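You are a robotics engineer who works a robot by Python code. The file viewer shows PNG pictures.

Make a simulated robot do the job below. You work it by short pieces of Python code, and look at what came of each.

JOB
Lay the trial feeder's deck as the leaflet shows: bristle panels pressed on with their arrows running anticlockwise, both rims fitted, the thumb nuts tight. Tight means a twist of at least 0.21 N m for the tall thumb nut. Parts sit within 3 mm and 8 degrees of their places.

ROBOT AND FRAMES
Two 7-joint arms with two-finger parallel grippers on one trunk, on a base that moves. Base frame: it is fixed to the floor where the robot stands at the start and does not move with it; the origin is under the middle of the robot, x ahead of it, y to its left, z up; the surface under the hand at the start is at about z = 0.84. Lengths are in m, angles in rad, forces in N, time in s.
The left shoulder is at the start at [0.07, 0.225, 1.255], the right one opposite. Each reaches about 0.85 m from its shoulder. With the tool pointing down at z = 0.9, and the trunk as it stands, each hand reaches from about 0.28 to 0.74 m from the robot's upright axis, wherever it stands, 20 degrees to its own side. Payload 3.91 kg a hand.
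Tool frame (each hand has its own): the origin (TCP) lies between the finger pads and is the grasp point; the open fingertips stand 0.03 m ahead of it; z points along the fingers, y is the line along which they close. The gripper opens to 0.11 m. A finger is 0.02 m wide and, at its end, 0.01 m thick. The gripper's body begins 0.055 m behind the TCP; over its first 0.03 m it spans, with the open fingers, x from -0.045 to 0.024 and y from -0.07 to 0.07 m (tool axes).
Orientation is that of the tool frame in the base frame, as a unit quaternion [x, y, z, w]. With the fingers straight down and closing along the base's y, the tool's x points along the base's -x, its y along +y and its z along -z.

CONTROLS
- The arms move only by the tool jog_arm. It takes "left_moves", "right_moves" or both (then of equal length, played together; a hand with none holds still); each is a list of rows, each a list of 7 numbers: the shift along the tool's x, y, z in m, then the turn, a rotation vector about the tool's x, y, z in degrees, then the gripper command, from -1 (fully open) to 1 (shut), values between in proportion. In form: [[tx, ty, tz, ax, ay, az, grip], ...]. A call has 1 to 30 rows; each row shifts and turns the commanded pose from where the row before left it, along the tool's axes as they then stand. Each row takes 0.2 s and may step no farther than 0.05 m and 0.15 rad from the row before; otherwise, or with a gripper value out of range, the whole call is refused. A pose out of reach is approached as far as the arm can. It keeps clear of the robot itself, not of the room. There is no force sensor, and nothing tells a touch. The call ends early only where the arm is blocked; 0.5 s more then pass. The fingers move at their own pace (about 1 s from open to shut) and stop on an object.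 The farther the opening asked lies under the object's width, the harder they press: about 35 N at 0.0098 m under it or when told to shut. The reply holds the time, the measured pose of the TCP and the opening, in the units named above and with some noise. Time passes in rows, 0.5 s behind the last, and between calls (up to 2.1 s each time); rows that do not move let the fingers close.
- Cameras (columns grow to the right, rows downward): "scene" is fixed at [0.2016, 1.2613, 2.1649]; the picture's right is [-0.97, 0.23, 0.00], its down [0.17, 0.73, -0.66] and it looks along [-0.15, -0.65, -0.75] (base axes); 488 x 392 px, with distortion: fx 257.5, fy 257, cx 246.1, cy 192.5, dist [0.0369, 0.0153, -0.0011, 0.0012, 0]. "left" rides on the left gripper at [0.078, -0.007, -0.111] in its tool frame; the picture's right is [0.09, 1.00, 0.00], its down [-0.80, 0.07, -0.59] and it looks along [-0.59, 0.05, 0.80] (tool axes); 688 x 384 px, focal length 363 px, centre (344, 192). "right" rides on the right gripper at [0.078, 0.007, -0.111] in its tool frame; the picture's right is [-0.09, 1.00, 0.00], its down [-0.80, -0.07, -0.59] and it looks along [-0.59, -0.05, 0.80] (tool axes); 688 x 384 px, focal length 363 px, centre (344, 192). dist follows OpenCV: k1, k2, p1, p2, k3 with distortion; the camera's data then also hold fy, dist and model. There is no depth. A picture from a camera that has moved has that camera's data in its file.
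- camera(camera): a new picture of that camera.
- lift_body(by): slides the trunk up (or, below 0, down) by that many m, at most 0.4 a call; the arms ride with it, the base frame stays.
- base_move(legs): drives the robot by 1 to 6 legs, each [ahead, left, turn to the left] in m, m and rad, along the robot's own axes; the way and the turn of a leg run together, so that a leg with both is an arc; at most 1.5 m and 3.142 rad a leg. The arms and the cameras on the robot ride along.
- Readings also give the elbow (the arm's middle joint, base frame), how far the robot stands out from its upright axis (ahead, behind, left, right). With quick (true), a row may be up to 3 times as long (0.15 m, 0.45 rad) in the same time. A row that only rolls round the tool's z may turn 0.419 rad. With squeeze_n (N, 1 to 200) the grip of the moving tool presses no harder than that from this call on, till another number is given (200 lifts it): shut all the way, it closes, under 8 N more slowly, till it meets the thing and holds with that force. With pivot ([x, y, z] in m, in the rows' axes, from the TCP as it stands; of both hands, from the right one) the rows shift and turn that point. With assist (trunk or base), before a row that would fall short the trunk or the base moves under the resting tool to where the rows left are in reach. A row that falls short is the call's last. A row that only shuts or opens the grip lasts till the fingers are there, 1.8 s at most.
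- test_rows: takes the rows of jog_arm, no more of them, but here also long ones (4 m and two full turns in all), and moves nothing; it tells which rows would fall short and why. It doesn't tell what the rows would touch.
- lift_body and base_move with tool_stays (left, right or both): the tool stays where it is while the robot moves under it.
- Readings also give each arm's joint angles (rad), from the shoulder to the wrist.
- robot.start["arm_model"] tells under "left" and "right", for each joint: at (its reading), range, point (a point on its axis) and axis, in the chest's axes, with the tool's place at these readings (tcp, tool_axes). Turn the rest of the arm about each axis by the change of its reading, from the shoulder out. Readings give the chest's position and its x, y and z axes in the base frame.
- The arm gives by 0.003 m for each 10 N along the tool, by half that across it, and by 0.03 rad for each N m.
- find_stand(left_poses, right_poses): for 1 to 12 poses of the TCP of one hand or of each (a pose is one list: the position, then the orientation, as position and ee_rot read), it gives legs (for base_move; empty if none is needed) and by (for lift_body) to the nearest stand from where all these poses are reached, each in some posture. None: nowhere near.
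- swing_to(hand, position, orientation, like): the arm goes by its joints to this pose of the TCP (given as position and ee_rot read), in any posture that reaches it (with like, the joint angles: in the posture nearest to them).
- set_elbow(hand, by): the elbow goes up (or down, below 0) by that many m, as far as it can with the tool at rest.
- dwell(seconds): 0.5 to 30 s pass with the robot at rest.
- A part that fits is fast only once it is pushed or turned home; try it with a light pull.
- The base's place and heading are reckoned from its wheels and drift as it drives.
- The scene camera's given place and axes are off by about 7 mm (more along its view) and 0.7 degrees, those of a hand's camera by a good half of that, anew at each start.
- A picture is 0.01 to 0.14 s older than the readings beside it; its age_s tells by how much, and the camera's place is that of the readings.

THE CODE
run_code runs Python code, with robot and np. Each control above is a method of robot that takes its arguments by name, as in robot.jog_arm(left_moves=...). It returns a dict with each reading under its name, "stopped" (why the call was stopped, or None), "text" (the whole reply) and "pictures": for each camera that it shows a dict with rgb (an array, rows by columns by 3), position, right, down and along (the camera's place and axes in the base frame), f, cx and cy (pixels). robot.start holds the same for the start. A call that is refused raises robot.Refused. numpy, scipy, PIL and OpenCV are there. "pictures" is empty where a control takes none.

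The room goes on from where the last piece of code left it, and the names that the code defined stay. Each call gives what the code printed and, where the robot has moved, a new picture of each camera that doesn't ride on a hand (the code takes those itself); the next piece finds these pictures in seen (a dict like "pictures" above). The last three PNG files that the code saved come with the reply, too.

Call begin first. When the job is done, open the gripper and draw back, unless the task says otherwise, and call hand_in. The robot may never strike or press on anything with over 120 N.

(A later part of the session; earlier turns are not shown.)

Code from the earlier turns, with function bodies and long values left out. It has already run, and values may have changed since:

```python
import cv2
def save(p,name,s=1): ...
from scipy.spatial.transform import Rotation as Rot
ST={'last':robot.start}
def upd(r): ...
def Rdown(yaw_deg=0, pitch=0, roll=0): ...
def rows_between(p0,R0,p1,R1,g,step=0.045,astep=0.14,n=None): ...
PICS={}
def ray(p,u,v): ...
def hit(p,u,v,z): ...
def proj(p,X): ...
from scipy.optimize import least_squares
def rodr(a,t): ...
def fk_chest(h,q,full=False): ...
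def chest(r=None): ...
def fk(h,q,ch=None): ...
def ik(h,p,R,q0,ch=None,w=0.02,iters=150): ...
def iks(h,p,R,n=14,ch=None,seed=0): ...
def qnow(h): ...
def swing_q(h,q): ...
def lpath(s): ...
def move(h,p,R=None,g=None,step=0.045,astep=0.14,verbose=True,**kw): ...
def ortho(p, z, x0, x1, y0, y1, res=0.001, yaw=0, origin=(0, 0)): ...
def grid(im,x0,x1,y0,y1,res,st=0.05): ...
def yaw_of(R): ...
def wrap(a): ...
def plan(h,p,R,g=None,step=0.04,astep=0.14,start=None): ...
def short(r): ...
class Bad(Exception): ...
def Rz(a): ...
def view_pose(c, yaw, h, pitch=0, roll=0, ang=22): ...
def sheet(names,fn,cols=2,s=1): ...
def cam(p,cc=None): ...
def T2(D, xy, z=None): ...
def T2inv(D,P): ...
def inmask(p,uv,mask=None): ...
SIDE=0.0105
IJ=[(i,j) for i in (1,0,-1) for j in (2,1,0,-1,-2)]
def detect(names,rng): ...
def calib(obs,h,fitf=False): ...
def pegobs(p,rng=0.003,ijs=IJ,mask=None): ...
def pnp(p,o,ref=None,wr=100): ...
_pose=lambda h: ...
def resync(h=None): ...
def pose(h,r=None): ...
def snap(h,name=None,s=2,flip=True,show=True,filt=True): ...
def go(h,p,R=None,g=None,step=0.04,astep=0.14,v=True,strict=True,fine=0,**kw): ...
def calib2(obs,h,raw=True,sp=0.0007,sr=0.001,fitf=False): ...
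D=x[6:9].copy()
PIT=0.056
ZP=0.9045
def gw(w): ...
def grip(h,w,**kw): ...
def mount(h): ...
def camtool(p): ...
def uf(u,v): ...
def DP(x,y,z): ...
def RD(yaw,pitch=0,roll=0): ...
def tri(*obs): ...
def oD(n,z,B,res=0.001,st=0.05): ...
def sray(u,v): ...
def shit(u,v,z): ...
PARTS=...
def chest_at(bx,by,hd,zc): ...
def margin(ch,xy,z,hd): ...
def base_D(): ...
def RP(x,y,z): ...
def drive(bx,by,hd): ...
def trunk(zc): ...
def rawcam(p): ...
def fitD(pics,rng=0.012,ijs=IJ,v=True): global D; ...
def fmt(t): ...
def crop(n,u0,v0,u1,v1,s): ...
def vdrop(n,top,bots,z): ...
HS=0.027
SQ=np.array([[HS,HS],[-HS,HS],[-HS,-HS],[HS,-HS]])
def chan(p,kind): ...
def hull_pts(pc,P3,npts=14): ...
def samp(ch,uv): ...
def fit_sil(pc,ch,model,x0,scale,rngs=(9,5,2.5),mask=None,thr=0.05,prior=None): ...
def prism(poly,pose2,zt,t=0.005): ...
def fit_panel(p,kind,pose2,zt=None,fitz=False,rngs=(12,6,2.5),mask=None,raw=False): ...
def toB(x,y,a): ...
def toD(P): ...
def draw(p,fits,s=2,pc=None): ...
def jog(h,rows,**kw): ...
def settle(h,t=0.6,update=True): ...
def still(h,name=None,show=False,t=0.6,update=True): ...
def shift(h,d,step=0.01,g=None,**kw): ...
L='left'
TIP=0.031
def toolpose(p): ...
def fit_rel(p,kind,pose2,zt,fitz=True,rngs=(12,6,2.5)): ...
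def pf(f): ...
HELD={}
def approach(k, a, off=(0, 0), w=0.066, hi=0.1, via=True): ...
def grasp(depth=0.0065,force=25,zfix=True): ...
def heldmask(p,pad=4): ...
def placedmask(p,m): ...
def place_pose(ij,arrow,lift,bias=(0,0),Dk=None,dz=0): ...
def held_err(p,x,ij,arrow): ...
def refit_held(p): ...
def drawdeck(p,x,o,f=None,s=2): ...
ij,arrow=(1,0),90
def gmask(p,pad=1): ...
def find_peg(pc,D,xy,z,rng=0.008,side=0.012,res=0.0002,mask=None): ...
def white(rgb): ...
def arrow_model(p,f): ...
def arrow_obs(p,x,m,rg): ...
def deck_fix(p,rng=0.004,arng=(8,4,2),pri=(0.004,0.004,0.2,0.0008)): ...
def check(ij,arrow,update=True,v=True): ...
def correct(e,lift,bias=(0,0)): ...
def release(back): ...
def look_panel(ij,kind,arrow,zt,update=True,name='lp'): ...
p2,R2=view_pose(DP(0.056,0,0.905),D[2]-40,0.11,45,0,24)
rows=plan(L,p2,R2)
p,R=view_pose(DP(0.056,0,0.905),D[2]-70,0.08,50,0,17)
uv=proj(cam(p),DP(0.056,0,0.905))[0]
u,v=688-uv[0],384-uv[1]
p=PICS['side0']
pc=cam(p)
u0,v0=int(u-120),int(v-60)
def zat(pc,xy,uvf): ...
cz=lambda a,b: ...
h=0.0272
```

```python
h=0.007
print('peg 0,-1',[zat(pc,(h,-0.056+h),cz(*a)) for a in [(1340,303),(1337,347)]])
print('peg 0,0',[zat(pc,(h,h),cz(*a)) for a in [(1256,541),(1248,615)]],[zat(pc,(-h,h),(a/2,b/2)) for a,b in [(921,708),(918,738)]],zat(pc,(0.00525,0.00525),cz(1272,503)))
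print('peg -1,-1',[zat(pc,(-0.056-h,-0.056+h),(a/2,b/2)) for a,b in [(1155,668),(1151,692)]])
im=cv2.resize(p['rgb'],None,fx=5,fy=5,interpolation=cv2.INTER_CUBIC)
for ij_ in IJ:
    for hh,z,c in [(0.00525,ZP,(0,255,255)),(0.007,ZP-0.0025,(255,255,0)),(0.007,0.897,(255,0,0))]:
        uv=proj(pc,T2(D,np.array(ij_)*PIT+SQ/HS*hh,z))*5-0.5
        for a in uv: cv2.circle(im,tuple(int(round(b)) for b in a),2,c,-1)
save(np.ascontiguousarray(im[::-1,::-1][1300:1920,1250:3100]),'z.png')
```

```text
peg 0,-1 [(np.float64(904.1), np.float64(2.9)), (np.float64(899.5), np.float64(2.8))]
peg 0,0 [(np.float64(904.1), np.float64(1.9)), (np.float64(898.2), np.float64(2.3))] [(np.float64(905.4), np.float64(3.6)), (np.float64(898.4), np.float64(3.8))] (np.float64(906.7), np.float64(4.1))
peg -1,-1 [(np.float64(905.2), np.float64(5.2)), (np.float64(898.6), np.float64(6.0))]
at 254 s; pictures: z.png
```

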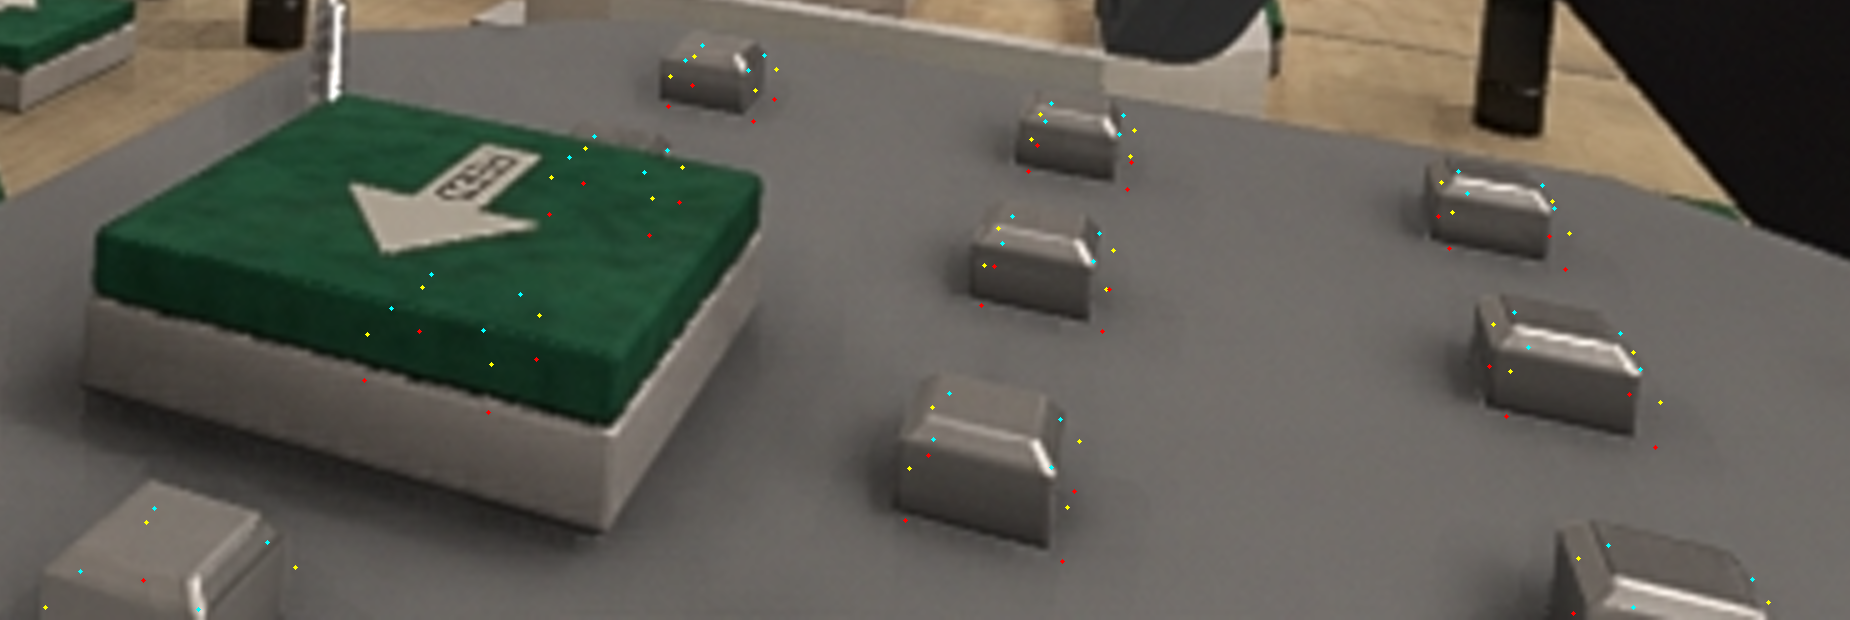

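```python
c5=lambda a,b:np.array(uf((1250+a)/5,(1300+b)/5))
O=[((0,0),1,-1,'t',931,376),((0,0),1,1,'t',917,422),((0,0),-1,1,'t',1037,440),((0,0),-1,-1,'t',1052,392),((0,0),1,1,'b',894,505),((0,0),-1,1,'b',1049,547),((0,0),1,1,'c',899,443),((0,0),-1,1,'c',1053,474),
((0,-1),1,1,'t',988,229),((0,-1),-1,1,'t',1082,242),((0,-1),1,1,'b',971,292),((0,-1),-1,1,'b',1089,320),((-1,-1),1,1,'t',1515,330),((-1,-1),-1,1,'t',1622,346),((-1,-1),1,1,'b',1488,403),((-1,-1),-1,1,'b',1633,435),
((-1,-2),1,1,'t',1455,180),((-1,-2),-1,1,'t',1541,192),((-1,-2),1,1,'b',1433,236),((-1,-2),-1,1,'b',1548,258),((1,-2),-1,1,'t',738,57),((1,-2),1,1,'b',662,97),((1,-2),-1,1,'b',741,112),((0,-2),-1,1,'t',1107,119),((0,-2),1,1,'b',1016,161),((0,-2),-1,1,'b',1115,179),
((1,1),1,-1,'t',152,482),((1,1),-1,-1,'t',258,511),((1,1),-1,1,'t',192,578),((1,1),1,1,'t',68,545),((-1,0),1,1,'t',1620,577),((-1,0),-1,1,'t',1752,604),((-1,0),1,-1,'t',1588,521),((-1,0),-1,-1,'t',1710,543)]
def mkcam(pc,x):
    R=Rot.from_rotvec(x[3:6]); return dict(pc,position=pc['position']+x[:3],right=R.apply(pc['right']),down=R.apply(pc['down']),along=R.apply(pc['along']))
def res(x):
    c=mkcam(pc,x); a,b,H,Hc=x[6:10]
    P=np.array([DP(ij_[0]*PIT+sx*(a if k=='t' else b),ij_[1]*PIT+sy*(a if k=='t' else b),ZP-dict(t=0,b=H,c=Hc)[k]) for ij_,sx,sy,k,_,_ in O])
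    return (proj(c,P)-np.array([c5(*o[4:]) for o in O])).ravel()
s=least_squares(res,np.r_[np.zeros(6),0.005,0.007,0.008,0.002],x_scale=0.001); print(s.x*1000,s.fun.std()); c=mkcam(pc,s.x)
Q=[(-1,1,0,912,430),(-1,1,1,903,645),(1,1,0,291,286),(1,1,1,274,466),(-1,-1,0,1086,217),(-1,-1,1,1082,366),(1,-1,0,590,118)]
def res2(x):
    P=np.array([np.r_[T2(toB(*x[:3]),np.array([sx,sy])*(x[5+k]))[0],x[3+k]] for sx,sy,k,_,_ in Q]); return (proj(c,P)-np.array([uf(*cz(*q[3:])) for q in Q])).ravel()
s2=least_squares(lambda x:np.r_[res2(x),(x[6]-0.02735)/0.0002],[0.056,0,0,0.914,0.9,0.027,0.0273],x_scale=[.001,.001,1,.001,.001,.001,.001]); print(s2.x*[1000,1000,1,1000,1000,1000,1000],s2.fun.std())
s2=least_squares(lambda x:np.r_[res2(x),(x[:2]-[0.056,0])/0.0001],[0.056,0,0,0.914,0.9,0.027,0.0273],x_scale=[.001,.001,1,.001,.001,.001,.001]); print(s2.x*[1000,1000,1,1000,1000,1000,1000],s2.fun.std())
```

```text
[-0.9726  1.6454 -1.1698  0.7736 -1.4551 -2.0681  5.1277  6.9336  8.3828  2.0862] 0.7682284304201499
[ 55.2906   1.399   -0.1533 914.0134 898.7464  26.7188  27.35  ] 0.3903006177269865
[ 55.9743  -0.0103  -0.0949 913.4442 898.0532  26.939   27.5852] 0.40365214738173955
at 254 s; pictures: none, as the robot has not moved
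```

```python
p0,R0=pose(L); go(L,p0+[0,0,0.04],R0,v=False)
go(L,DP(0.056,0,1.0),RD(-90),g=gw(0.066)); settle(L)
go(L,DP(0.056,0,0.9155+TIP+0.01),RD(-90),step=0.02,v=False)
e,f,o=look_panel(ij,'S',arrow,0.9155); print(e.round(2),pf(f))
go(L,np.r_[f['x'][:2],0.9155+TIP-0.009],RD(-90),step=0.008,v=False); settle(L)
jog(L,[[0,0,0,0,0,0,gw(0.040)]],squeeze_n=15); settle(L,0.6,False)
for k in range(4):
    e,f,o=look_panel(ij,'S',arrow,0.9155+0.0005*k,False); print('cmd z %.4f read %.4f'%(pose(L)[0][2],_pose(L)[0][2]),e.round(2),pf(f),len(o),ST['last']['left_gripper_width'])
    if k<3: shift(L,[0,0,0.0012])
```

```text
left [ 0.5543 -0.1722  1.    ] dev [-1.5 -1.  -0.6] rdev [-0.21  0.27  0.06] w 0.0714 q [ 0.98  1.76 -1.44  1.86 -1.1  -0.02  0.57]
[ 0.13  0.99  5.72 -0.14] tool [ 2.7  0.5 41.8] a 179.72 n 88/88/88 rms 0.23
cmd z 0.9376 read 0.9375 [-0.91  0.21  4.08 -0.23] tool [-1.9  0.1 22.9] a 179.66 n 66/69/92 rms 0.25 1 0.0545
cmd z 0.9388 read 0.9375 [-0.9   0.18  4.04 -0.26] tool [-1.9  0.1 22.9] a 179.64 n 67/69/92 rms 0.25 1 0.0545
cmd z 0.9400 read 0.9375 [-0.92  0.2   4.1  -0.2 ] tool [-1.9  0.1 22.9] a 179.70 n 67/69/92 rms 0.25 1 0.0545
cmd z 0.9412 read 0.9412 [ 0.68  1.45  9.3  -0.04] tool [-1.9  0.  22.9] a 179.75 n 69/69/92 rms 0.20 1 0.0545
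at 268 s; pictures: scene
```

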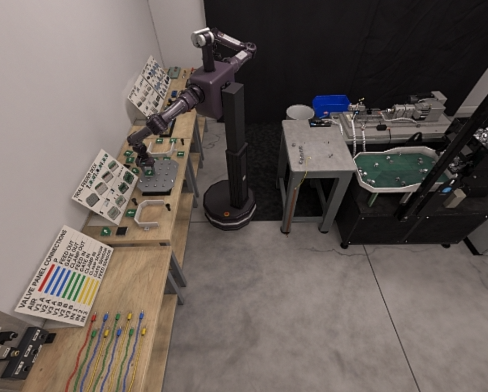

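```python
HELD['t']=f['t']; HELD['ah']=f['a']
def pegtrack(p,ref,ijs,x0=np.zeros(3)):
    pc=cam(dict(p,position=ref['position'],right=ref['right'],down=ref['down'],along=ref['along'])); full=np.full((384,688),255,np.uint8)
    pc2=dict(pc,position=pc['position']+x0)
    o=[(ij_,find_peg(pc2,D,np.array(ij_)*PIT,ZP,0.003,SIDE,mask=full)) for ij_ in ijs]; o=[(a,b[0]) for a,b in o if b is not None]
    X=T2(D,np.array([a for a,b in o])*PIT,ZP); uv=np.array([b for a,b in o])
    s=least_squares(lambda x:(proj(dict(pc,position=pc['position']+x),X)-uv).ravel(),x0,x_scale=0.001); return s.x,s.fun.std()
ref=snap(L); ijs=[(0,0),(-1,0),(1,-1),(-1,-1)]
jog(L,[[0,0,0,0,0,0,gw(0.040)]],squeeze_n=30)
x0,_=pegtrack(ref,ref,ijs); x=x0; z0=pose(L)[0][2]
for k in range(16):
    shift(L,[0,0,-0.0005]); p=still(L,update=False); x,sd=pegtrack(p,ref,ijs,x); f=refit_held(p)
    print('cmd %.1f'%((pose(L)[0][2]-z0)*1000),'vis',((x-x0)*1000).round(2),round(sd,2),'read %.4f'%_pose(L)[0][2],pf(f))
```

```text
cmd -0.5 vis [-0.07 -0.27 -0.2 ] 1.16 read 0.9409 tool [-1.8  0.  22.7] a 179.78 n 69/69/92 rms 0.20
cmd -1.0 vis [ 0.15  0.16 -0.62] 1.31 read 0.9411 tool [-1.8  0.  22.7] a 179.77 n 69/69/92 rms 0.20
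cmd -1.5 vis [-0.19 -0.31 -1.63] 1.11 read 0.9409 tool [-1.9  0.  22.9] a 179.76 n 69/69/92 rms 0.21
cmd -2.0 vis [-0.15 -0.2  -2.19] 1.14 read 0.9404 tool [-1.9  0.  22.8] a 179.71 n 69/69/92 rms 0.20
cmd -2.5 vis [-0.14 -0.12 -2.22] 1.16 read 0.9396 tool [-1.9  0.1 22.8] a 179.72 n 68/69/92 rms 0.22
cmd -3.0 vis [-0.09  0.06 -2.51] 1.32 read 0.9393 tool [-1.9  0.  22.8] a 179.73 n 69/69/92 rms 0.24
cmd -3.5 vis [-0.1   0.24 -3.85] 0.57 read 0.9383 tool [-1.9  0.  22.9] a 179.78 n 69/69/92 rms 0.23
cmd -4.0 vis [-0.26  0.04 -4.16] 0.58 read 0.9383 tool [-1.9  0.  22.9] a 179.77 n 69/69/92 rms 0.23
cmd -4.5 vis [-0.13 -0.06 -4.12] 0.62 read 0.9372 tool [-1.9  0.  22.9] a 179.79 n 67/69/92 rms 0.25
cmd -5.0 vis [-0.24 -0.11 -4.19] 0.53 read 0.9372 tool [-1.9  0.  22.9] a 179.78 n 69/69/92 rms 0.24
cmd -5.5 vis [-0.27 -0.03 -4.22] 0.23 read 0.9372 tool [-1.9  0.  22.9] a 179.80 n 67/69/92 rms 0.23
cmd -6.0 vis [-0.29 -0.07 -4.23] 0.37 read 0.9372 tool [-1.9  0.  22.8] a 179.84 n 68/69/92 rms 0.22
cmd -6.5 vis [-0.28 -0.13 -4.43] 0.29 read 0.9372 tool [-1.9  0.  22.8] a 179.79 n 69/69/92 rms 0.22
cmd -7.0 vis [-0.29 -0.12 -4.37] 0.3 read 0.9372 tool [-1.9  0.  22.8] a 179.76 n 69/69/92 rms 0.23
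cmd -7.5 vis [-0.31 -0.12 -4.31] 0.3 read 0.9372 tool [-1.9  0.  22.9] a 179.80 n 68/69/92 rms 0.23
cmd -8.0 vis [-0.33 -0.12 -4.25] 0.3 read 0.9372 tool [-1.9  0.  22.9] a 179.79 n 69/69/92 rms 0.22
at 284 s; pictures: scene
```

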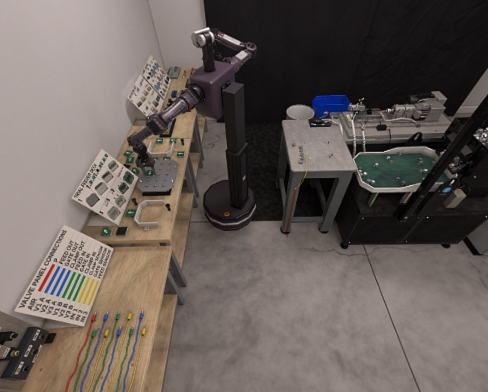

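```python
shift(L,[0,0,0.003])
for k in range(14):
    shift(L,[0,0,0.0005]); p=still(L,update=False); x,sd=pegtrack(p,ref,ijs,x); f=refit_held(p)
    print('cmd %.1f'%((pose(L)[0][2]-z0)*1000),'vis',((x-x0)*1000).round(2),round(sd,2),'read %.4f'%_pose(L)[0][2],pf(f))
```

```text
cmd -4.5 vis [-0.27 -0.02 -4.21] 0.27 read 0.9372 tool [-1.9  0.  22.8] a 179.82 n 68/69/92 rms 0.24
cmd -4.0 vis [-0.12  0.14 -3.91] 0.63 read 0.9374 tool [-1.9  0.  22.8] a 179.79 n 69/69/92 rms 0.22
cmd -3.5 vis [-0.24  0.24 -4.03] 0.36 read 0.9374 tool [-1.9  0.  22.8] a 179.78 n 68/69/92 rms 0.22
cmd -3.0 vis [-0.48 -0.13 -3.35] 0.29 read 0.9396 tool [-1.8  0.  22.8] a 179.76 n 69/69/92 rms 0.19
cmd -2.5 vis [-0.16 -0.23 -2.65] 1.24 read 0.9396 tool [-1.9  0.  22.8] a 179.78 n 68/69/92 rms 0.23
cmd -2.0 vis [-0.23 -0.46 -2.76] 1.2 read 0.9396 tool [-1.9  0.  22.8] a 179.76 n 69/69/92 rms 0.20
cmd -1.5 vis [ 0.08  0.13 -1.17] 1.14 read 0.9404 tool [-1.9  0.  22.8] a 179.76 n 68/69/92 rms 0.23
cmd -1.0 vis [-0.21 -0.28 -1.31] 1.14 read 0.9406 tool [-1.9  0.  22.9] a 179.76 n 68/69/92 rms 0.23
cmd -0.5 vis [-0.21 -0.44 -1.28] 1.16 read 0.9406 tool [-1.9  0.  22.8] a 179.73 n 69/69/92 rms 0.22
cmd 0.0 vis [-0.16 -0.2   0.12] 1.08 read 0.9421 tool [-1.8  0.  22.7] a 179.77 n 69/69/92 rms 0.20
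cmd 0.5 vis [-0.11 -0.12  0.22] 1.1 read 0.9421 tool [-1.8  0.  22.7] a 179.77 n 69/69/92 rms 0.20
cmd 1.0 vis [-0.16 -0.49  0.37] 1.05 read 0.9425 tool [-1.8  0.1 22.7] a 179.66 n 69/69/92 rms 0.22
cmd 1.5 vis [-0.09 -0.15  0.75] 1.11 read 0.9427 tool [-1.8  0.  22.7] a 179.75 n 69/69/92 rms 0.21
cmd 2.0 vis [ 0.4  -0.39  2.08] 1.08 read 0.9437 tool [-1.8  0.1 22.6] a 179.76 n 69/69/92 rms 0.24
at 299 s; pictures: scene
```

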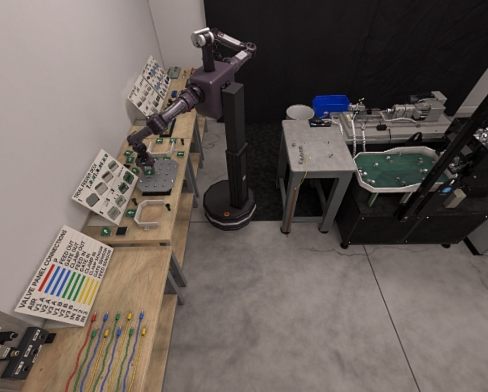

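```python
jog(L,[[0,0,0,0,0,0,gw(0.030)]],squeeze_n=45)
def to(zmm,step=0.003): shift(L,[0,0,z0+zmm/1000-pose(L)[0][2]],step)
def meas():
    global x
    p=still(L,update=False); x,sd=pegtrack(p,ref,ijs,x); f=refit_held(p)
    print('cmd %.1f'%((pose(L)[0][2]-z0)*1000),'vis',((x-x0)*1000).round(2),round(sd,2),'read %.4f'%_pose(L)[0][2],(f['t']*1000).round(1),ST['last']['left_gripper_width']); return (x-x0)[2]*1000
for over in [7.5,12.6]:
    print('push',over); to(-2); meas(); to(-4.5); meas(); to(-4.2-over); zb=meas(); to(-4.2); meas()
    for zz in [-3.2,-2.2,-1.2,-0.2,0.8]:
        to(zz)
        if meas()>zb+1.2: break
```

```text
push 7.5
cmd -2.0 vis [ 0.24 -0.41 -0.94] 1.41 read 0.9388 [-1.9  0.  22.8] 0.0541
cmd -4.5 vis [-0.62 -0.06 -4.1 ] 0.16 read 0.9380 [-1.9  0.  22.9] 0.0541
cmd -11.7 vis [-0.66 -0.03 -4.2 ] 0.3 read 0.9380 [-1.8 -0.  22.8] 0.0541
cmd -4.2 vis [-0.78 -0.18 -4.39] 0.21 read 0.9380 [-1.9  0.  22.9] 0.0541
cmd -3.2 vis [-0.69 -0.07 -4.26] 0.17 read 0.9380 [-1.9  0.  22.8] 0.0541
cmd -2.2 vis [-0.82 -0.18 -4.39] 0.14 read 0.9380 [-1.9  0.  22.8] 0.0541
cmd -1.2 vis [-0.63 -0.05 -4.19] 0.21 read 0.9380 [-1.9  0.  22.8] 0.0541
cmd -0.2 vis [-0.2   0.51 -0.23] 0.41 read 0.9403 [-1.8  0.  22.7] 0.0541
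push 12.6
cmd -2.0 vis [-0.17 -0.5  -2.01] 1.28 read 0.9391 [-1.8  0.  22.8] 0.0541
cmd -4.5 vis [-0.22 -0.04 -4.11] 0.21 read 0.9378 [-1.9  0.  22.8] 0.0541
cmd -16.8 vis [-0.24 -0.17 -4.33] 0.27 read 0.9377 [-1.9  0.  22.8] 0.0541
cmd -4.2 vis [-0.27 -0.12 -4.12] 0.2 read 0.9378 [-1.9  0.  22.9] 0.0541
cmd -3.2 vis [-0.4  -0.26 -4.02] 0.15 read 0.9381 [-1.8 -0.  22.7] 0.0541
cmd -2.2 vis [-0.24 -0.29 -2.32] 0.94 read 0.9387 [-1.9  0.  22.8] 0.0541
at 316 s; pictures: scene
```

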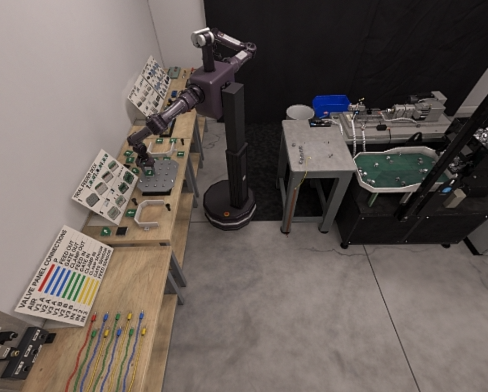

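```python
to(-7); settle(L,0.5,False); release(0.0025); jog(L,[[0,0,0,0,0,0,1]],squeeze_n=25); settle(L)
def touch(xy,ztop,yaw=-90,n=3,clear=0.025):
    go(L,DP(*xy,max(pose(L)[0][2],ztop+TIP+clear)),RD(yaw),v=False); go(L,DP(*xy,ztop+TIP+0.004),RD(yaw),step=0.012,v=False); settle(L); zs=[]
    for k in range(n):
        go(L,DP(*xy,ztop+TIP-0.004),step=0.004,v=False); settle(L,0.5,False); zs.append(_pose(L)[0][2]-TIP); p=snap(L,'touch',show=False,filt=False)
        go(L,DP(*xy,ztop+TIP+0.004),step=0.004,v=False)
    go(L,DP(*xy,ztop+TIP+clear),step=0.012,v=False)
    print(xy,np.round(zs,4),np.mean(zs).round(4)); return p
pa=touch((0.056,0),0.915); x,o=deck_fix(pa); print('vis tip z over peg top',toolpose(pa)[0][2]-TIP-ZP-x[3],len(o))
pb=touch((-0.028,0.028),0.8965,clear=0.04); x,o=deck_fix(pb); print('vis tip z over peg top',toolpose(pb)[0][2]-TIP-ZP-x[3],len(o))
go(L,DP(-0.028,0.028,1.0),v=False)
pc_=touch((-0.102,-0.275),0.856,clear=0.06); pd=touch((-0.10,-0.205),0.840,clear=0.06)
go(L,DP(-0.1,-0.2,1.0),v=False)
sheet([a['rgb'][::-1,::-1] for a in (pa,pb,pc_,pd)],'sheet.png')
```

```text
(0.056, 0) [0.9152 0.9157 0.9158] 0.9156
vis tip z over peg top 0.011075244993090398 4
(-0.028, 0.028) [0.8962 0.8976 0.8971] 0.897
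vis tip z over peg top -0.007725462133839357 4
(-0.102, -0.275) [0.8556 0.8561 0.8568] 0.8562
(-0.1, -0.205) [0.8384 0.8387 0.8391] 0.8387
at 373 s; pictures: scene, sheet.png
```

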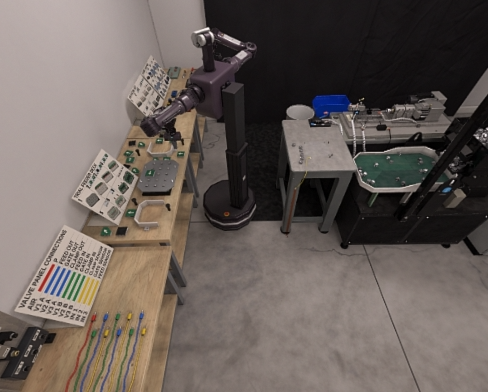

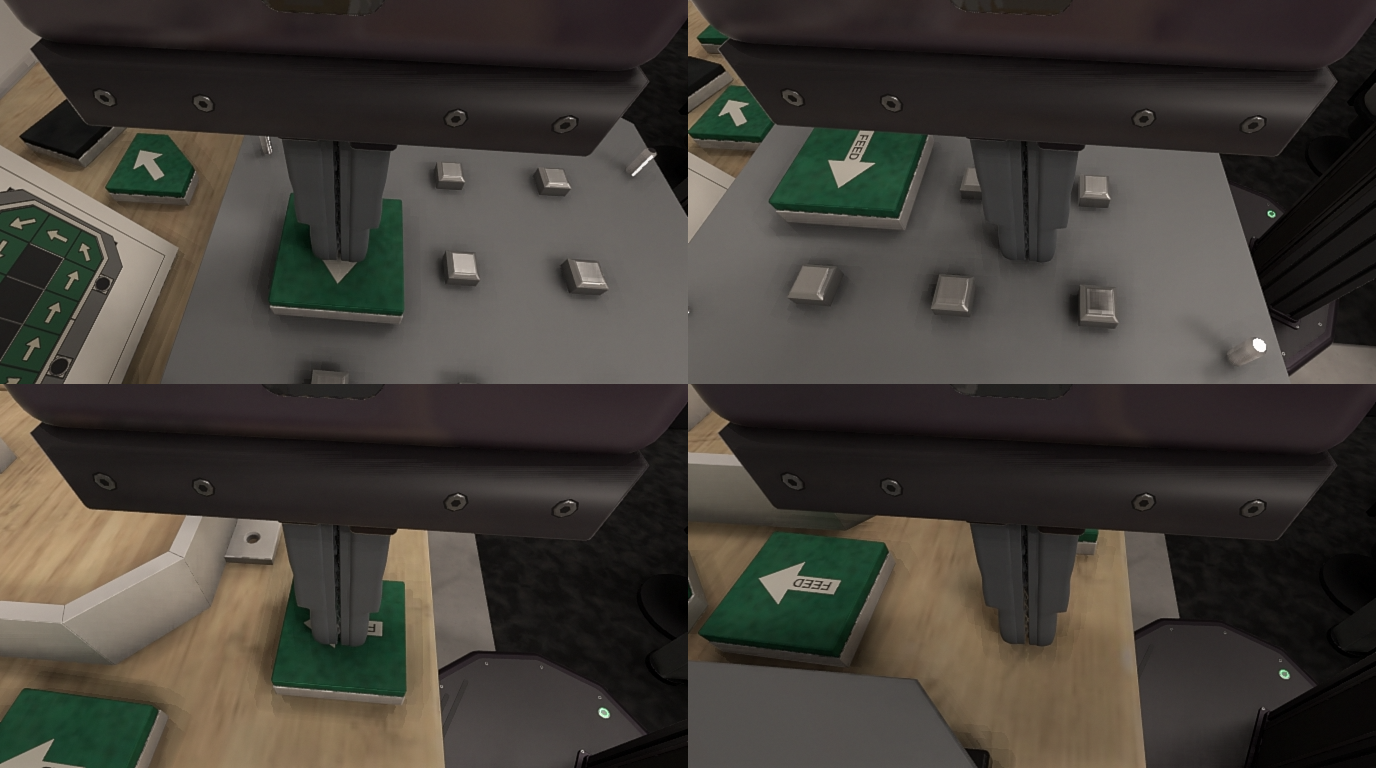

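```python
f1=fit_rel(pd,'S',toB(*PARTS['S6'],0),0.856); print('S6 while touching bench',pf(f1))
f2=fit_rel(pb,'S',toB(0.056,0,90),0.9155); print('laid while touching deck',pf(f2))
f3=fit_rel(pc_,'S',toB(*PARTS['S7'],0),0.856); print('S7 touching it',pf(f3))
f4=fit_rel(pa,'S',toB(0.056,0,90),0.9155); print('laid touching it',pf(f4))
PICS['pd']=pd;PICS['pb']=pb
sheet([crop('pd',0,130,230,300,4),crop('pb',60,110,290,280,4)],'sheet.png')
sheet([crop('side0',200,220,370,310,5),crop('side0',250,270,420,360,5)],'z.png')
```

```text
S6 while touching bench tool [-0.7 95.6 12.7] a 87.24 n 96/96/96 rms 0.24
laid while touching deck tool [-25.4  81.9  12.8] a -179.91 n 59/59/84 rms 0.21
S7 touching it tool [ 1.  -1.2 31.8] a 89.55 n 72/72/91 rms 0.16
laid touching it tool [ 2.8 -0.1 30.7] a 179.98 n 73/73/92 rms 0.21
at 373 s; pictures: sheet.png, z.png
```

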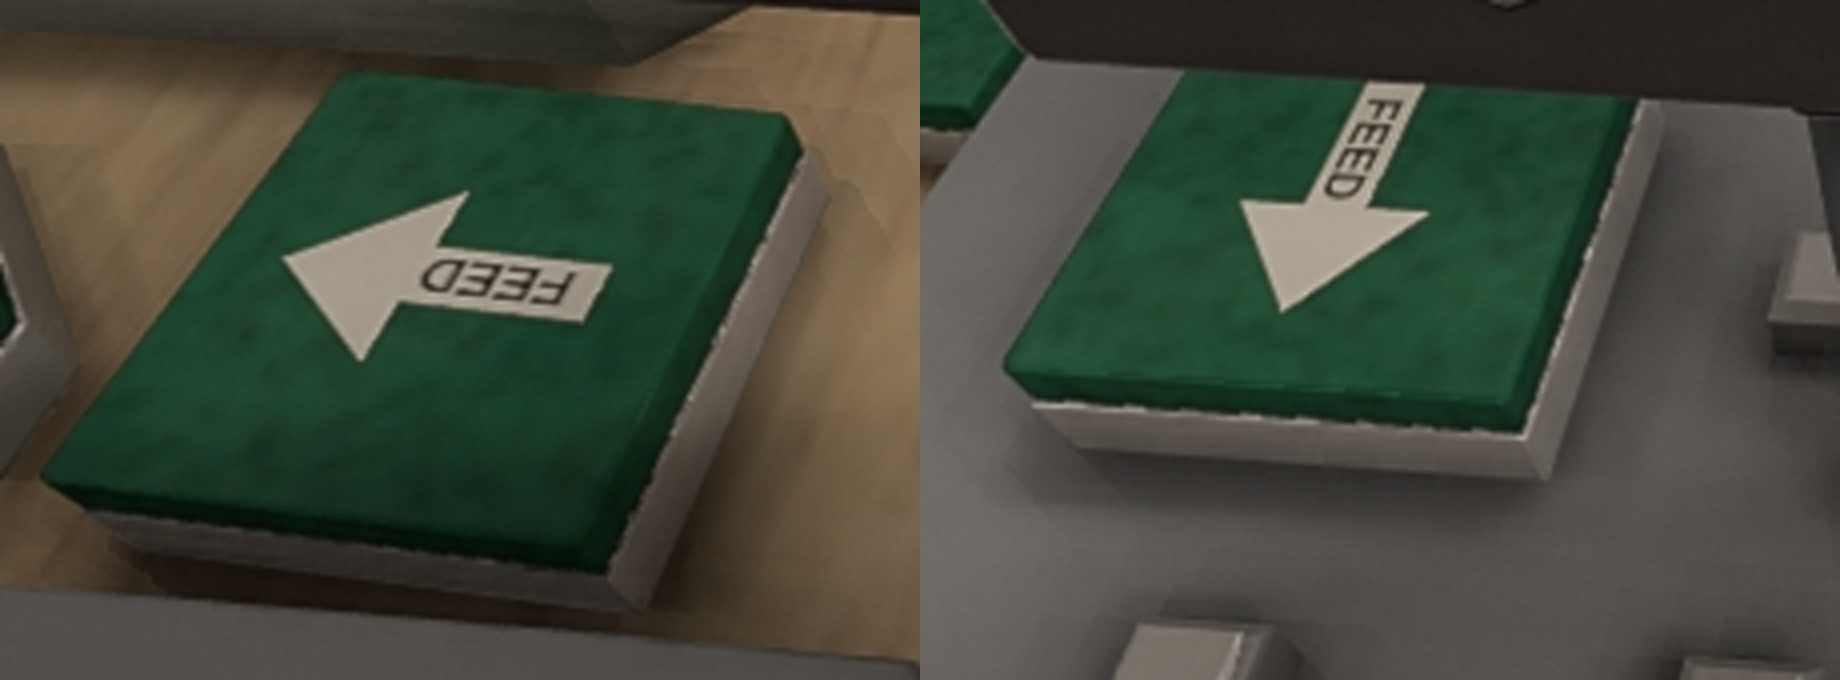

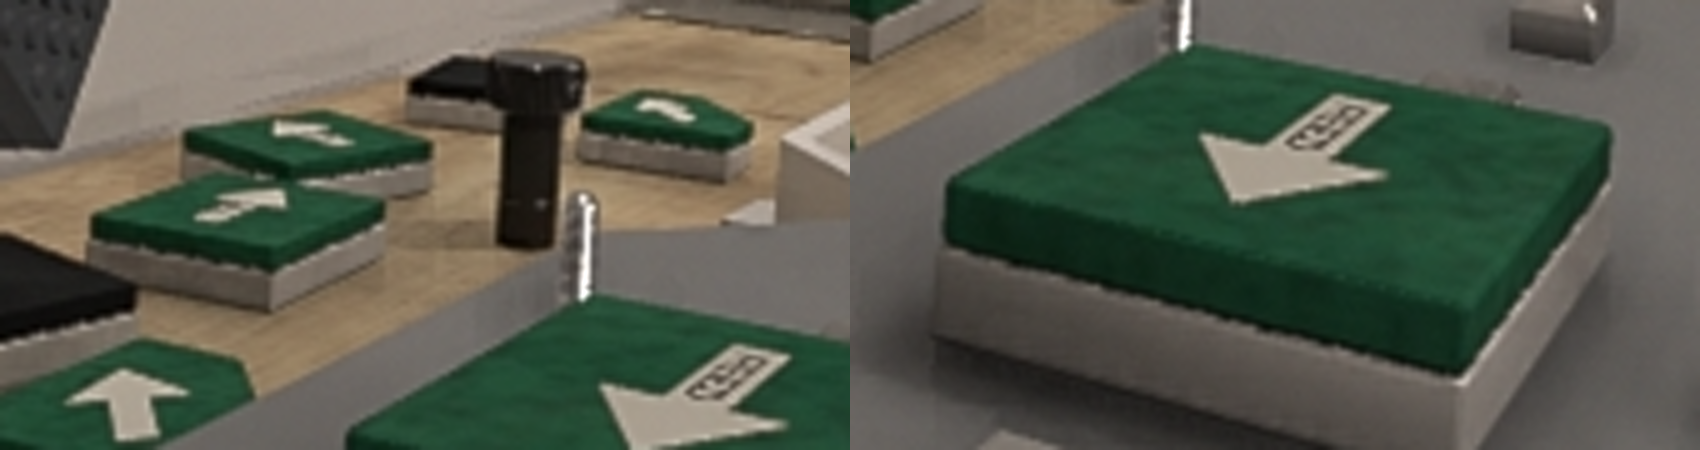

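```python
ZD=0.8967; ZS=0.9152
def weak_pull(ij,kind,arrow,yaw,F,depth=0.008):
    go(L,DP(ij[0]*PIT,ij[1]*PIT,max(pose(L)[0][2],ZS+TIP+0.012)),RD(yaw),g=gw(0.066),v=False)
    go(L,DP(ij[0]*PIT,ij[1]*PIT,ZS+TIP+0.012),RD(yaw),step=0.02,v=False)
    e,f,o=look_panel(ij,kind,arrow,ZS)
    go(L,np.r_[f['x'][:2],ZS+TIP-depth],RD(yaw),step=0.008,v=False); settle(L)
    jog(L,[[0,0,0,0,0,0,gw(0.040)]],squeeze_n=F); settle(L,1.5,False); w=ST['last']['left_gripper_width']
    e0,f0,o=look_panel(ij,kind,arrow,ZS,False); shift(L,[0,0,0.0045],0.0015)
    e1,f1,o=look_panel(ij,kind,arrow,ZS+0.002,False)
    print('F',F,'w',w,ST['last']['left_gripper_width'],'before',e0.round(1),(f0['t']*1000).round(1),'after',e1.round(1),(f1['t']*1000).round(1))
    return f1['t'][2]-f0['t'][2]>0.002
for F in [2,4,8,14]:
    held=weak_pull(ij,'S',90,-90,F)
    if not held: break
    jog(L,[[0,0,0,0,0,0,gw(0.066)]],squeeze_n=25); settle(L,0.5,False)
```

```text
F 2 w 0.0547 0.0547 before [-0.2  0.8 -0.2  0. ] [ 0.1  0.1 22.2] after [-0.2  0.7  2.9 -0.2] [-0.3  0.1 24. ]
at 385 s; pictures: scene
```

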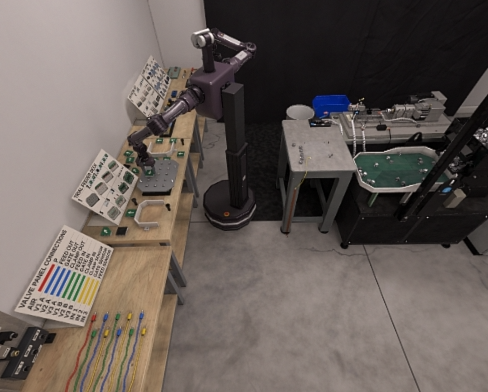

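```python
jog(L,[[0,0,0,0,0,0,gw(0.066)]],squeeze_n=25); settle(L,0.8,False)
shift(L,[0,0,0.016]); e,f,o=look_panel(ij,'S',90,ZS); print('unpressed rest',e.round(2),pf(f))
def press(ij,over=0.011,yaw=None,off=(0,0),kind=None,arrow=None):
    R=pose(L)[1] if yaw is None else RD(yaw); xy=np.array(ij)*PIT+off
    go(L,DP(*xy,max(pose(L)[0][2],ZS+TIP+0.016)),R,v=False); jog(L,[[0,0,0,0,0,0,gw(0.006)]],squeeze_n=25); settle(L,0.5)
    go(L,DP(*xy,ZS+TIP+0.002),R,step=0.004,v=False); go(L,DP(*xy,ZS+TIP-over),R,step=0.003,v=False); settle(L,0.6,False)
    z=_pose(L)[0][2]; p=snap(L,'press',show=False,filt=False); print('press: top read %.4f'%(z-TIP),'give %.1f'%((z-pose(L)[0][2])*1000))
    go(L,DP(*xy,ZS+TIP+0.02),R,step=0.008,v=False); return p
press(ij,0.0105)
print(weak_pull(ij,'S',90,-90,2))
```

```text
unpressed rest [ 0.24  1.02 -0.08  0.25] tool [ 0.5  1.3 43.3] a -179.78 n 87/87/87 rms 0.23
press: top read 0.9148 give 10.1
F 2 w 0.0548 0.0546 before [-0.1  0.7 -0.2  0.1] [-0.3  0.  23.6] after [0.6 0.6 2.7 0.2] [-0.3 -0.  25.1]
False
at 408 s; pictures: scene
```

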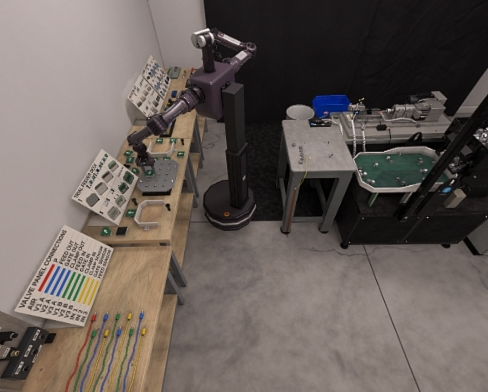

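```python
def weak2(F,n=5,st=0.001):
    go(L,DP(0.056,0,ZS+TIP+0.012),RD(-90),g=gw(0.066),step=0.01,v=False)
    e,f,o=look_panel(ij,'S',90,ZS)
    go(L,np.r_[f['x'][:2],ZS+TIP-0.008],RD(-90),step=0.008,v=False); settle(L)
    jog(L,[[0,0,0,0,0,0,gw(0.040)]],squeeze_n=F); settle(L,1.5,False); s=''
    for k in range(n+1):
        e1,f1,o=look_panel(ij,'S',90,ZS+0.001,False); s+=' (up %.1f, in hand %.1f)'%(e1[2],f1['t'][2]*1000)
        if k<n: shift(L,[0,0,st])
    print('F',F,s)
    jog(L,[[0,0,0,0,0,0,gw(0.066)]],squeeze_n=25); settle(L,0.8,False)
jog(L,[[0,0,0,0,0,0,gw(0.066)]],squeeze_n=25); settle(L,0.8,False)
print('control'); weak2(2); weak2(1)
print('pressed'); press(ij,0.0105); weak2(1)
```

```text
control
F 2  (up -1.0, in hand 23.0) (up -1.0, in hand 23.0) (up -0.4, in hand 23.8) (up 0.4, in hand 24.6) (up -0.8, in hand 25.6) (up 5.6, in hand 26.7)
F 1  (up 0.3, in hand 22.7) (up 0.0, in hand 22.9) (up -0.1, in hand 23.7) (up -0.3, in hand 25.1) (up -0.0, in hand 26.2) (up 0.1, in hand 26.3)
pressed
press: top read 0.9145 give 9.8
F 1  (up 0.1, in hand 23.3) (up 0.8, in hand 23.3) (up 0.6, in hand 24.1) (up 0.3, in hand 25.4) (up -0.4, in hand 26.3) (up 0.4, in hand 27.3)
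at 461 s; pictures: scene
```

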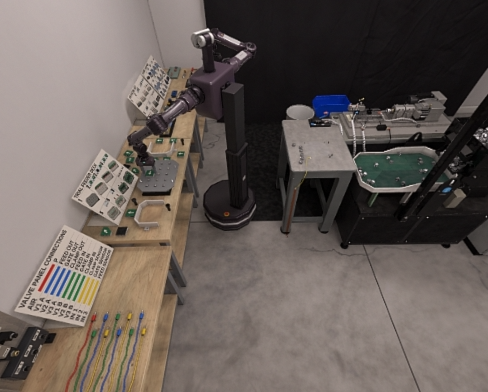

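```python
shift(L,[0,0,0.02])
def overlay(n,f,box,s=6):
    p=PICS[n]; pc=cam(p); im=cv2.resize(p['rgb'],None,fx=s,fy=s,interpolation=cv2.INTER_CUBIC)
    for dz,c in [(0,(255,0,0)),(0.016,(0,255,255)),(0.0184,(255,255,0))]:
        for a in proj(pc,T2(f['x'][:3],SQ/HS*(0.027 if dz==0 else 0.0273),f['x'][3]-dz))*s-0.5: cv2.circle(im,tuple(int(round(b)) for b in a),2,c,-1)
    u0,v0,u1,v1=[b*s for b in box]; return np.ascontiguousarray(im[::-1,::-1][v0:v1,u0:u1])
sheet([overlay('pd',f1,(90,140,230,300)),overlay('pb',f2,(150,100,290,260))],'sheet.png')
```

```text
at 462 s; pictures: scene, sheet.png
```

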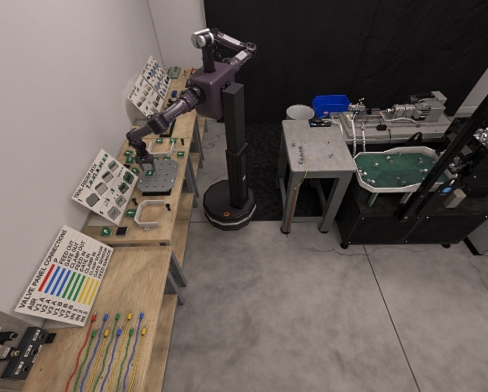

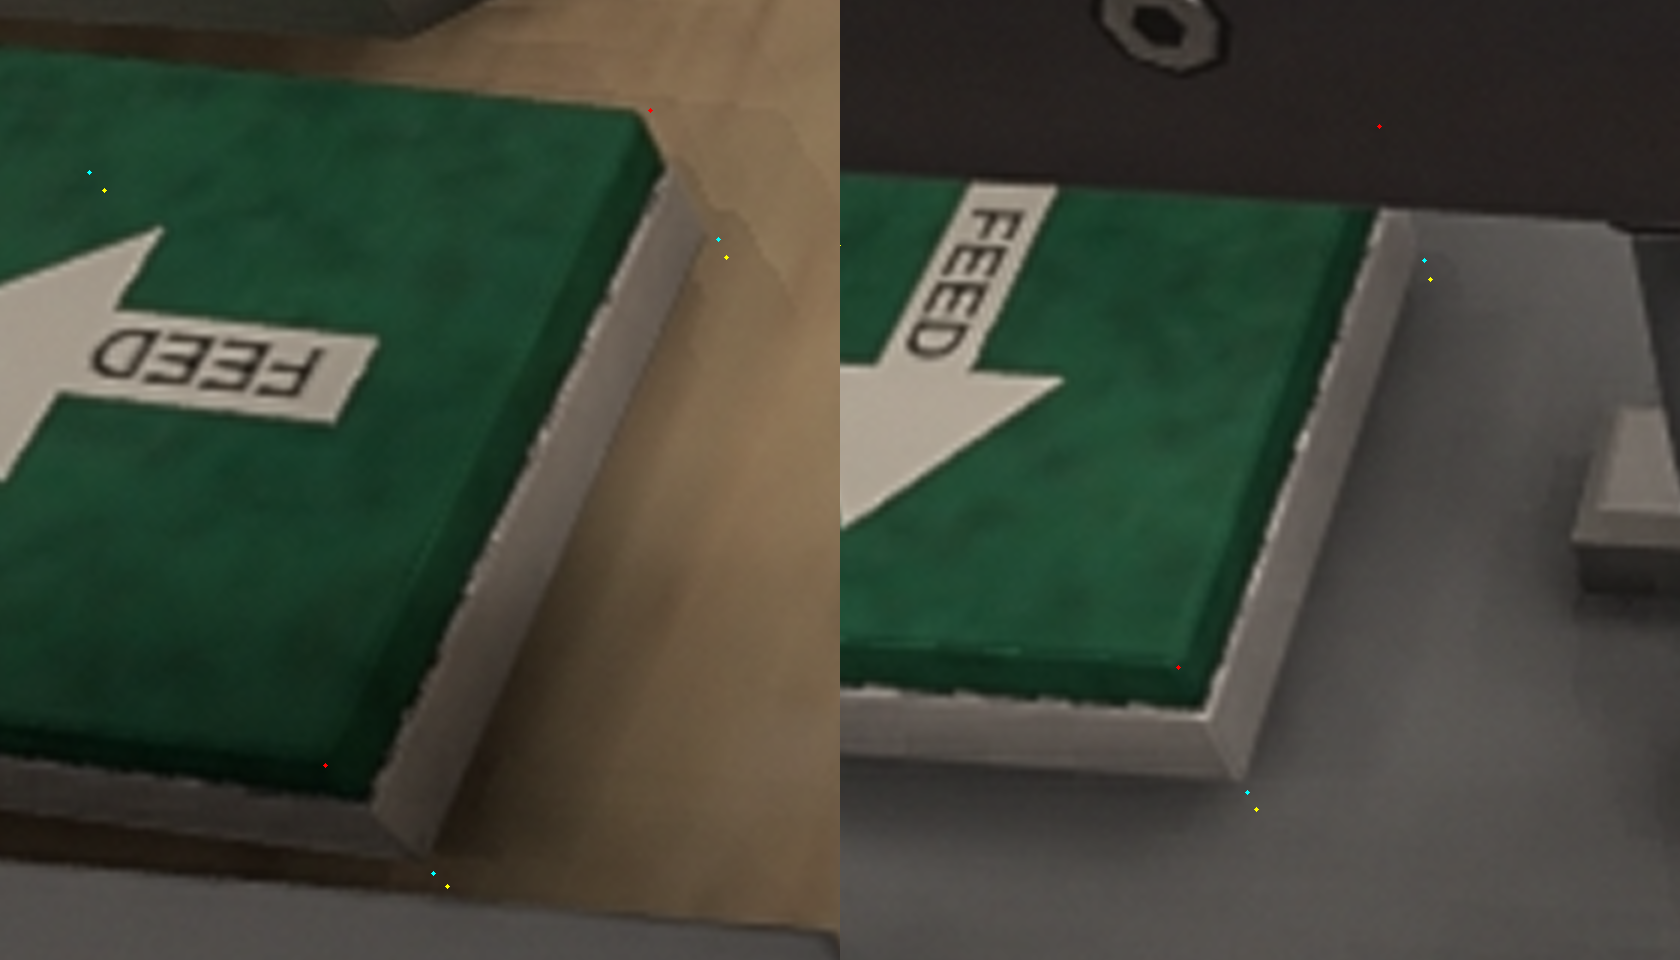

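```python
def zfrom(n,a,b,Lh=0.0546):
    ct=camtool(PICS[n]); zs=np.linspace(0.015,0.045,301); d=[np.linalg.norm(hit(ct,*uf(*a),z)-hit(ct,*uf(*b),z)) for z in zs]; return np.interp(Lh,d,zs)*1000
print('loose',zfrom('pd',(90+428/6,140+858/6),(90+706/6,140+232/6)))
print('laid',zfrom('pb',(150+(1243-840)/6,100+780/6),(60+(1078-920)/4,110+447/4)),zfrom('pb',(150+(1243-840)/6,100+780/6),(150+(1415-840)/6,100+240/6)))
# look from very low at the laid panel, with loose ones behind
grip(L,0.11)
p,R=view_pose(DP(0.056,0,0.90),D[2]-75,0.035,66,0,14); print(T2inv(D,p),p)
lows=[p+R.apply(a) for a in [(0.01,0,0.03),(0.024,0.07,-0.055),(0.024,-0.07,-0.055),(0.10,0,-0.115),(0.09,0,-0.10),(0.10,0,-0.14)]]
print(np.c_[T2inv(D,np.array(lows)),np.array(lows)[:,2]])
```

```text
loose 29.29621271364286
laid 30.12287744826636 25.196812568613076
[[0.0391 0.0631]] [ 0.5534 -0.1068  0.9611]
[[ 0.0451  0.0406  0.9398]
 [ 0.0912  0.1392  0.9616]
 [-0.0441  0.103   0.9616]
 [ 0.0014  0.2039  0.9165]
 [ 0.006   0.1867  0.9196]
 [-0.0045  0.226   0.9267]]
at 463 s; pictures: scene
```

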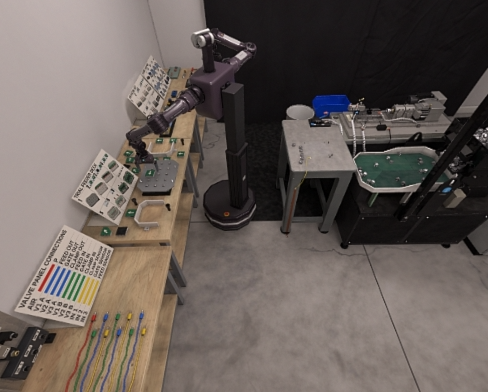

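```python
p,R=view_pose(DP(0.056,0,0.90),D[2]-75,0.033,66,0,14)
p0,R0=pose(L); go(L,np.r_[p0[:2],1.01],R0,v=False)
rows=plan(L,p+[0,0,0.05],R); t=robot.test_rows(left_moves=rows+plan(L,p,R,start=(p+[0,0,0.05],R,0)))['text']; print(t)
if t.startswith('every'):
    go(L,p+[0,0,0.05],R); go(L,p,R,step=0.015); p=still(L,'side1',True)
    uv=proj(cam(p),DP(0.056,0,0.905))[0]; u,v=688-uv[0],384-uv[1]
    save(crop('side1',int(u-130),int(v-50),int(u+170),min(384,int(v+60)),6),'z.png')
```

```text
every row is in reach
left [ 0.5536 -0.1181  1.0091] dev [ 1.2  0.2 -0.9] rdev [ 0.08  0.06 -0.27] w 0.1098 q [ 1.56  1.93 -2.45  1.34  0.01  1.25  0.77]
STOP None ['left hand out of reach, approached as far as the arm can: row 2 (row 2: joint 3 at its end (1 is at the shoulder); short by 0.011 m and 0.0 rad)']
!! [0.5542, -0.117, 0.9954] [1.775, 1.951, -2.532, 1.281, -0.347, 1.241, 0.49]
Traceback (most recent call last):
  File "code62", line 6, in <module>
    go(L,p+[0,0,0.05],R); go(L,p,R,step=0.015); p=still(L,'side1',True)
                          ~~^^^^^^^^^^^^^^^^^^
  File "code23", line 40, in go
    if strict: raise Bad()
               ^^^^^^^^^^^
Bad
at 468 s; pictures: scene
```

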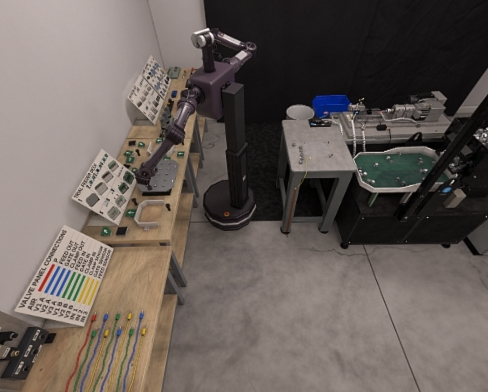

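```python
zc0=ST['last']['chest position'][2]; trunk(zc0-0.035); print(pose(L)[0],zc0)
p=still(L,'side1',True)
uv=proj(cam(p),DP(0.056,0,0.905))[0]; u,v=688-uv[0],384-uv[1]
save(crop('side1',int(u-130),int(v-50),int(u+170),min(384,int(v+60)),6),'z.png'); print(u,v)
trunk(zc0)
```

```text
[ 0.5549 -0.1185  0.9592] 1.3736
338.55915514997866 333.35785256071154
at 472 s; pictures: scene, side1.png, z.png
```

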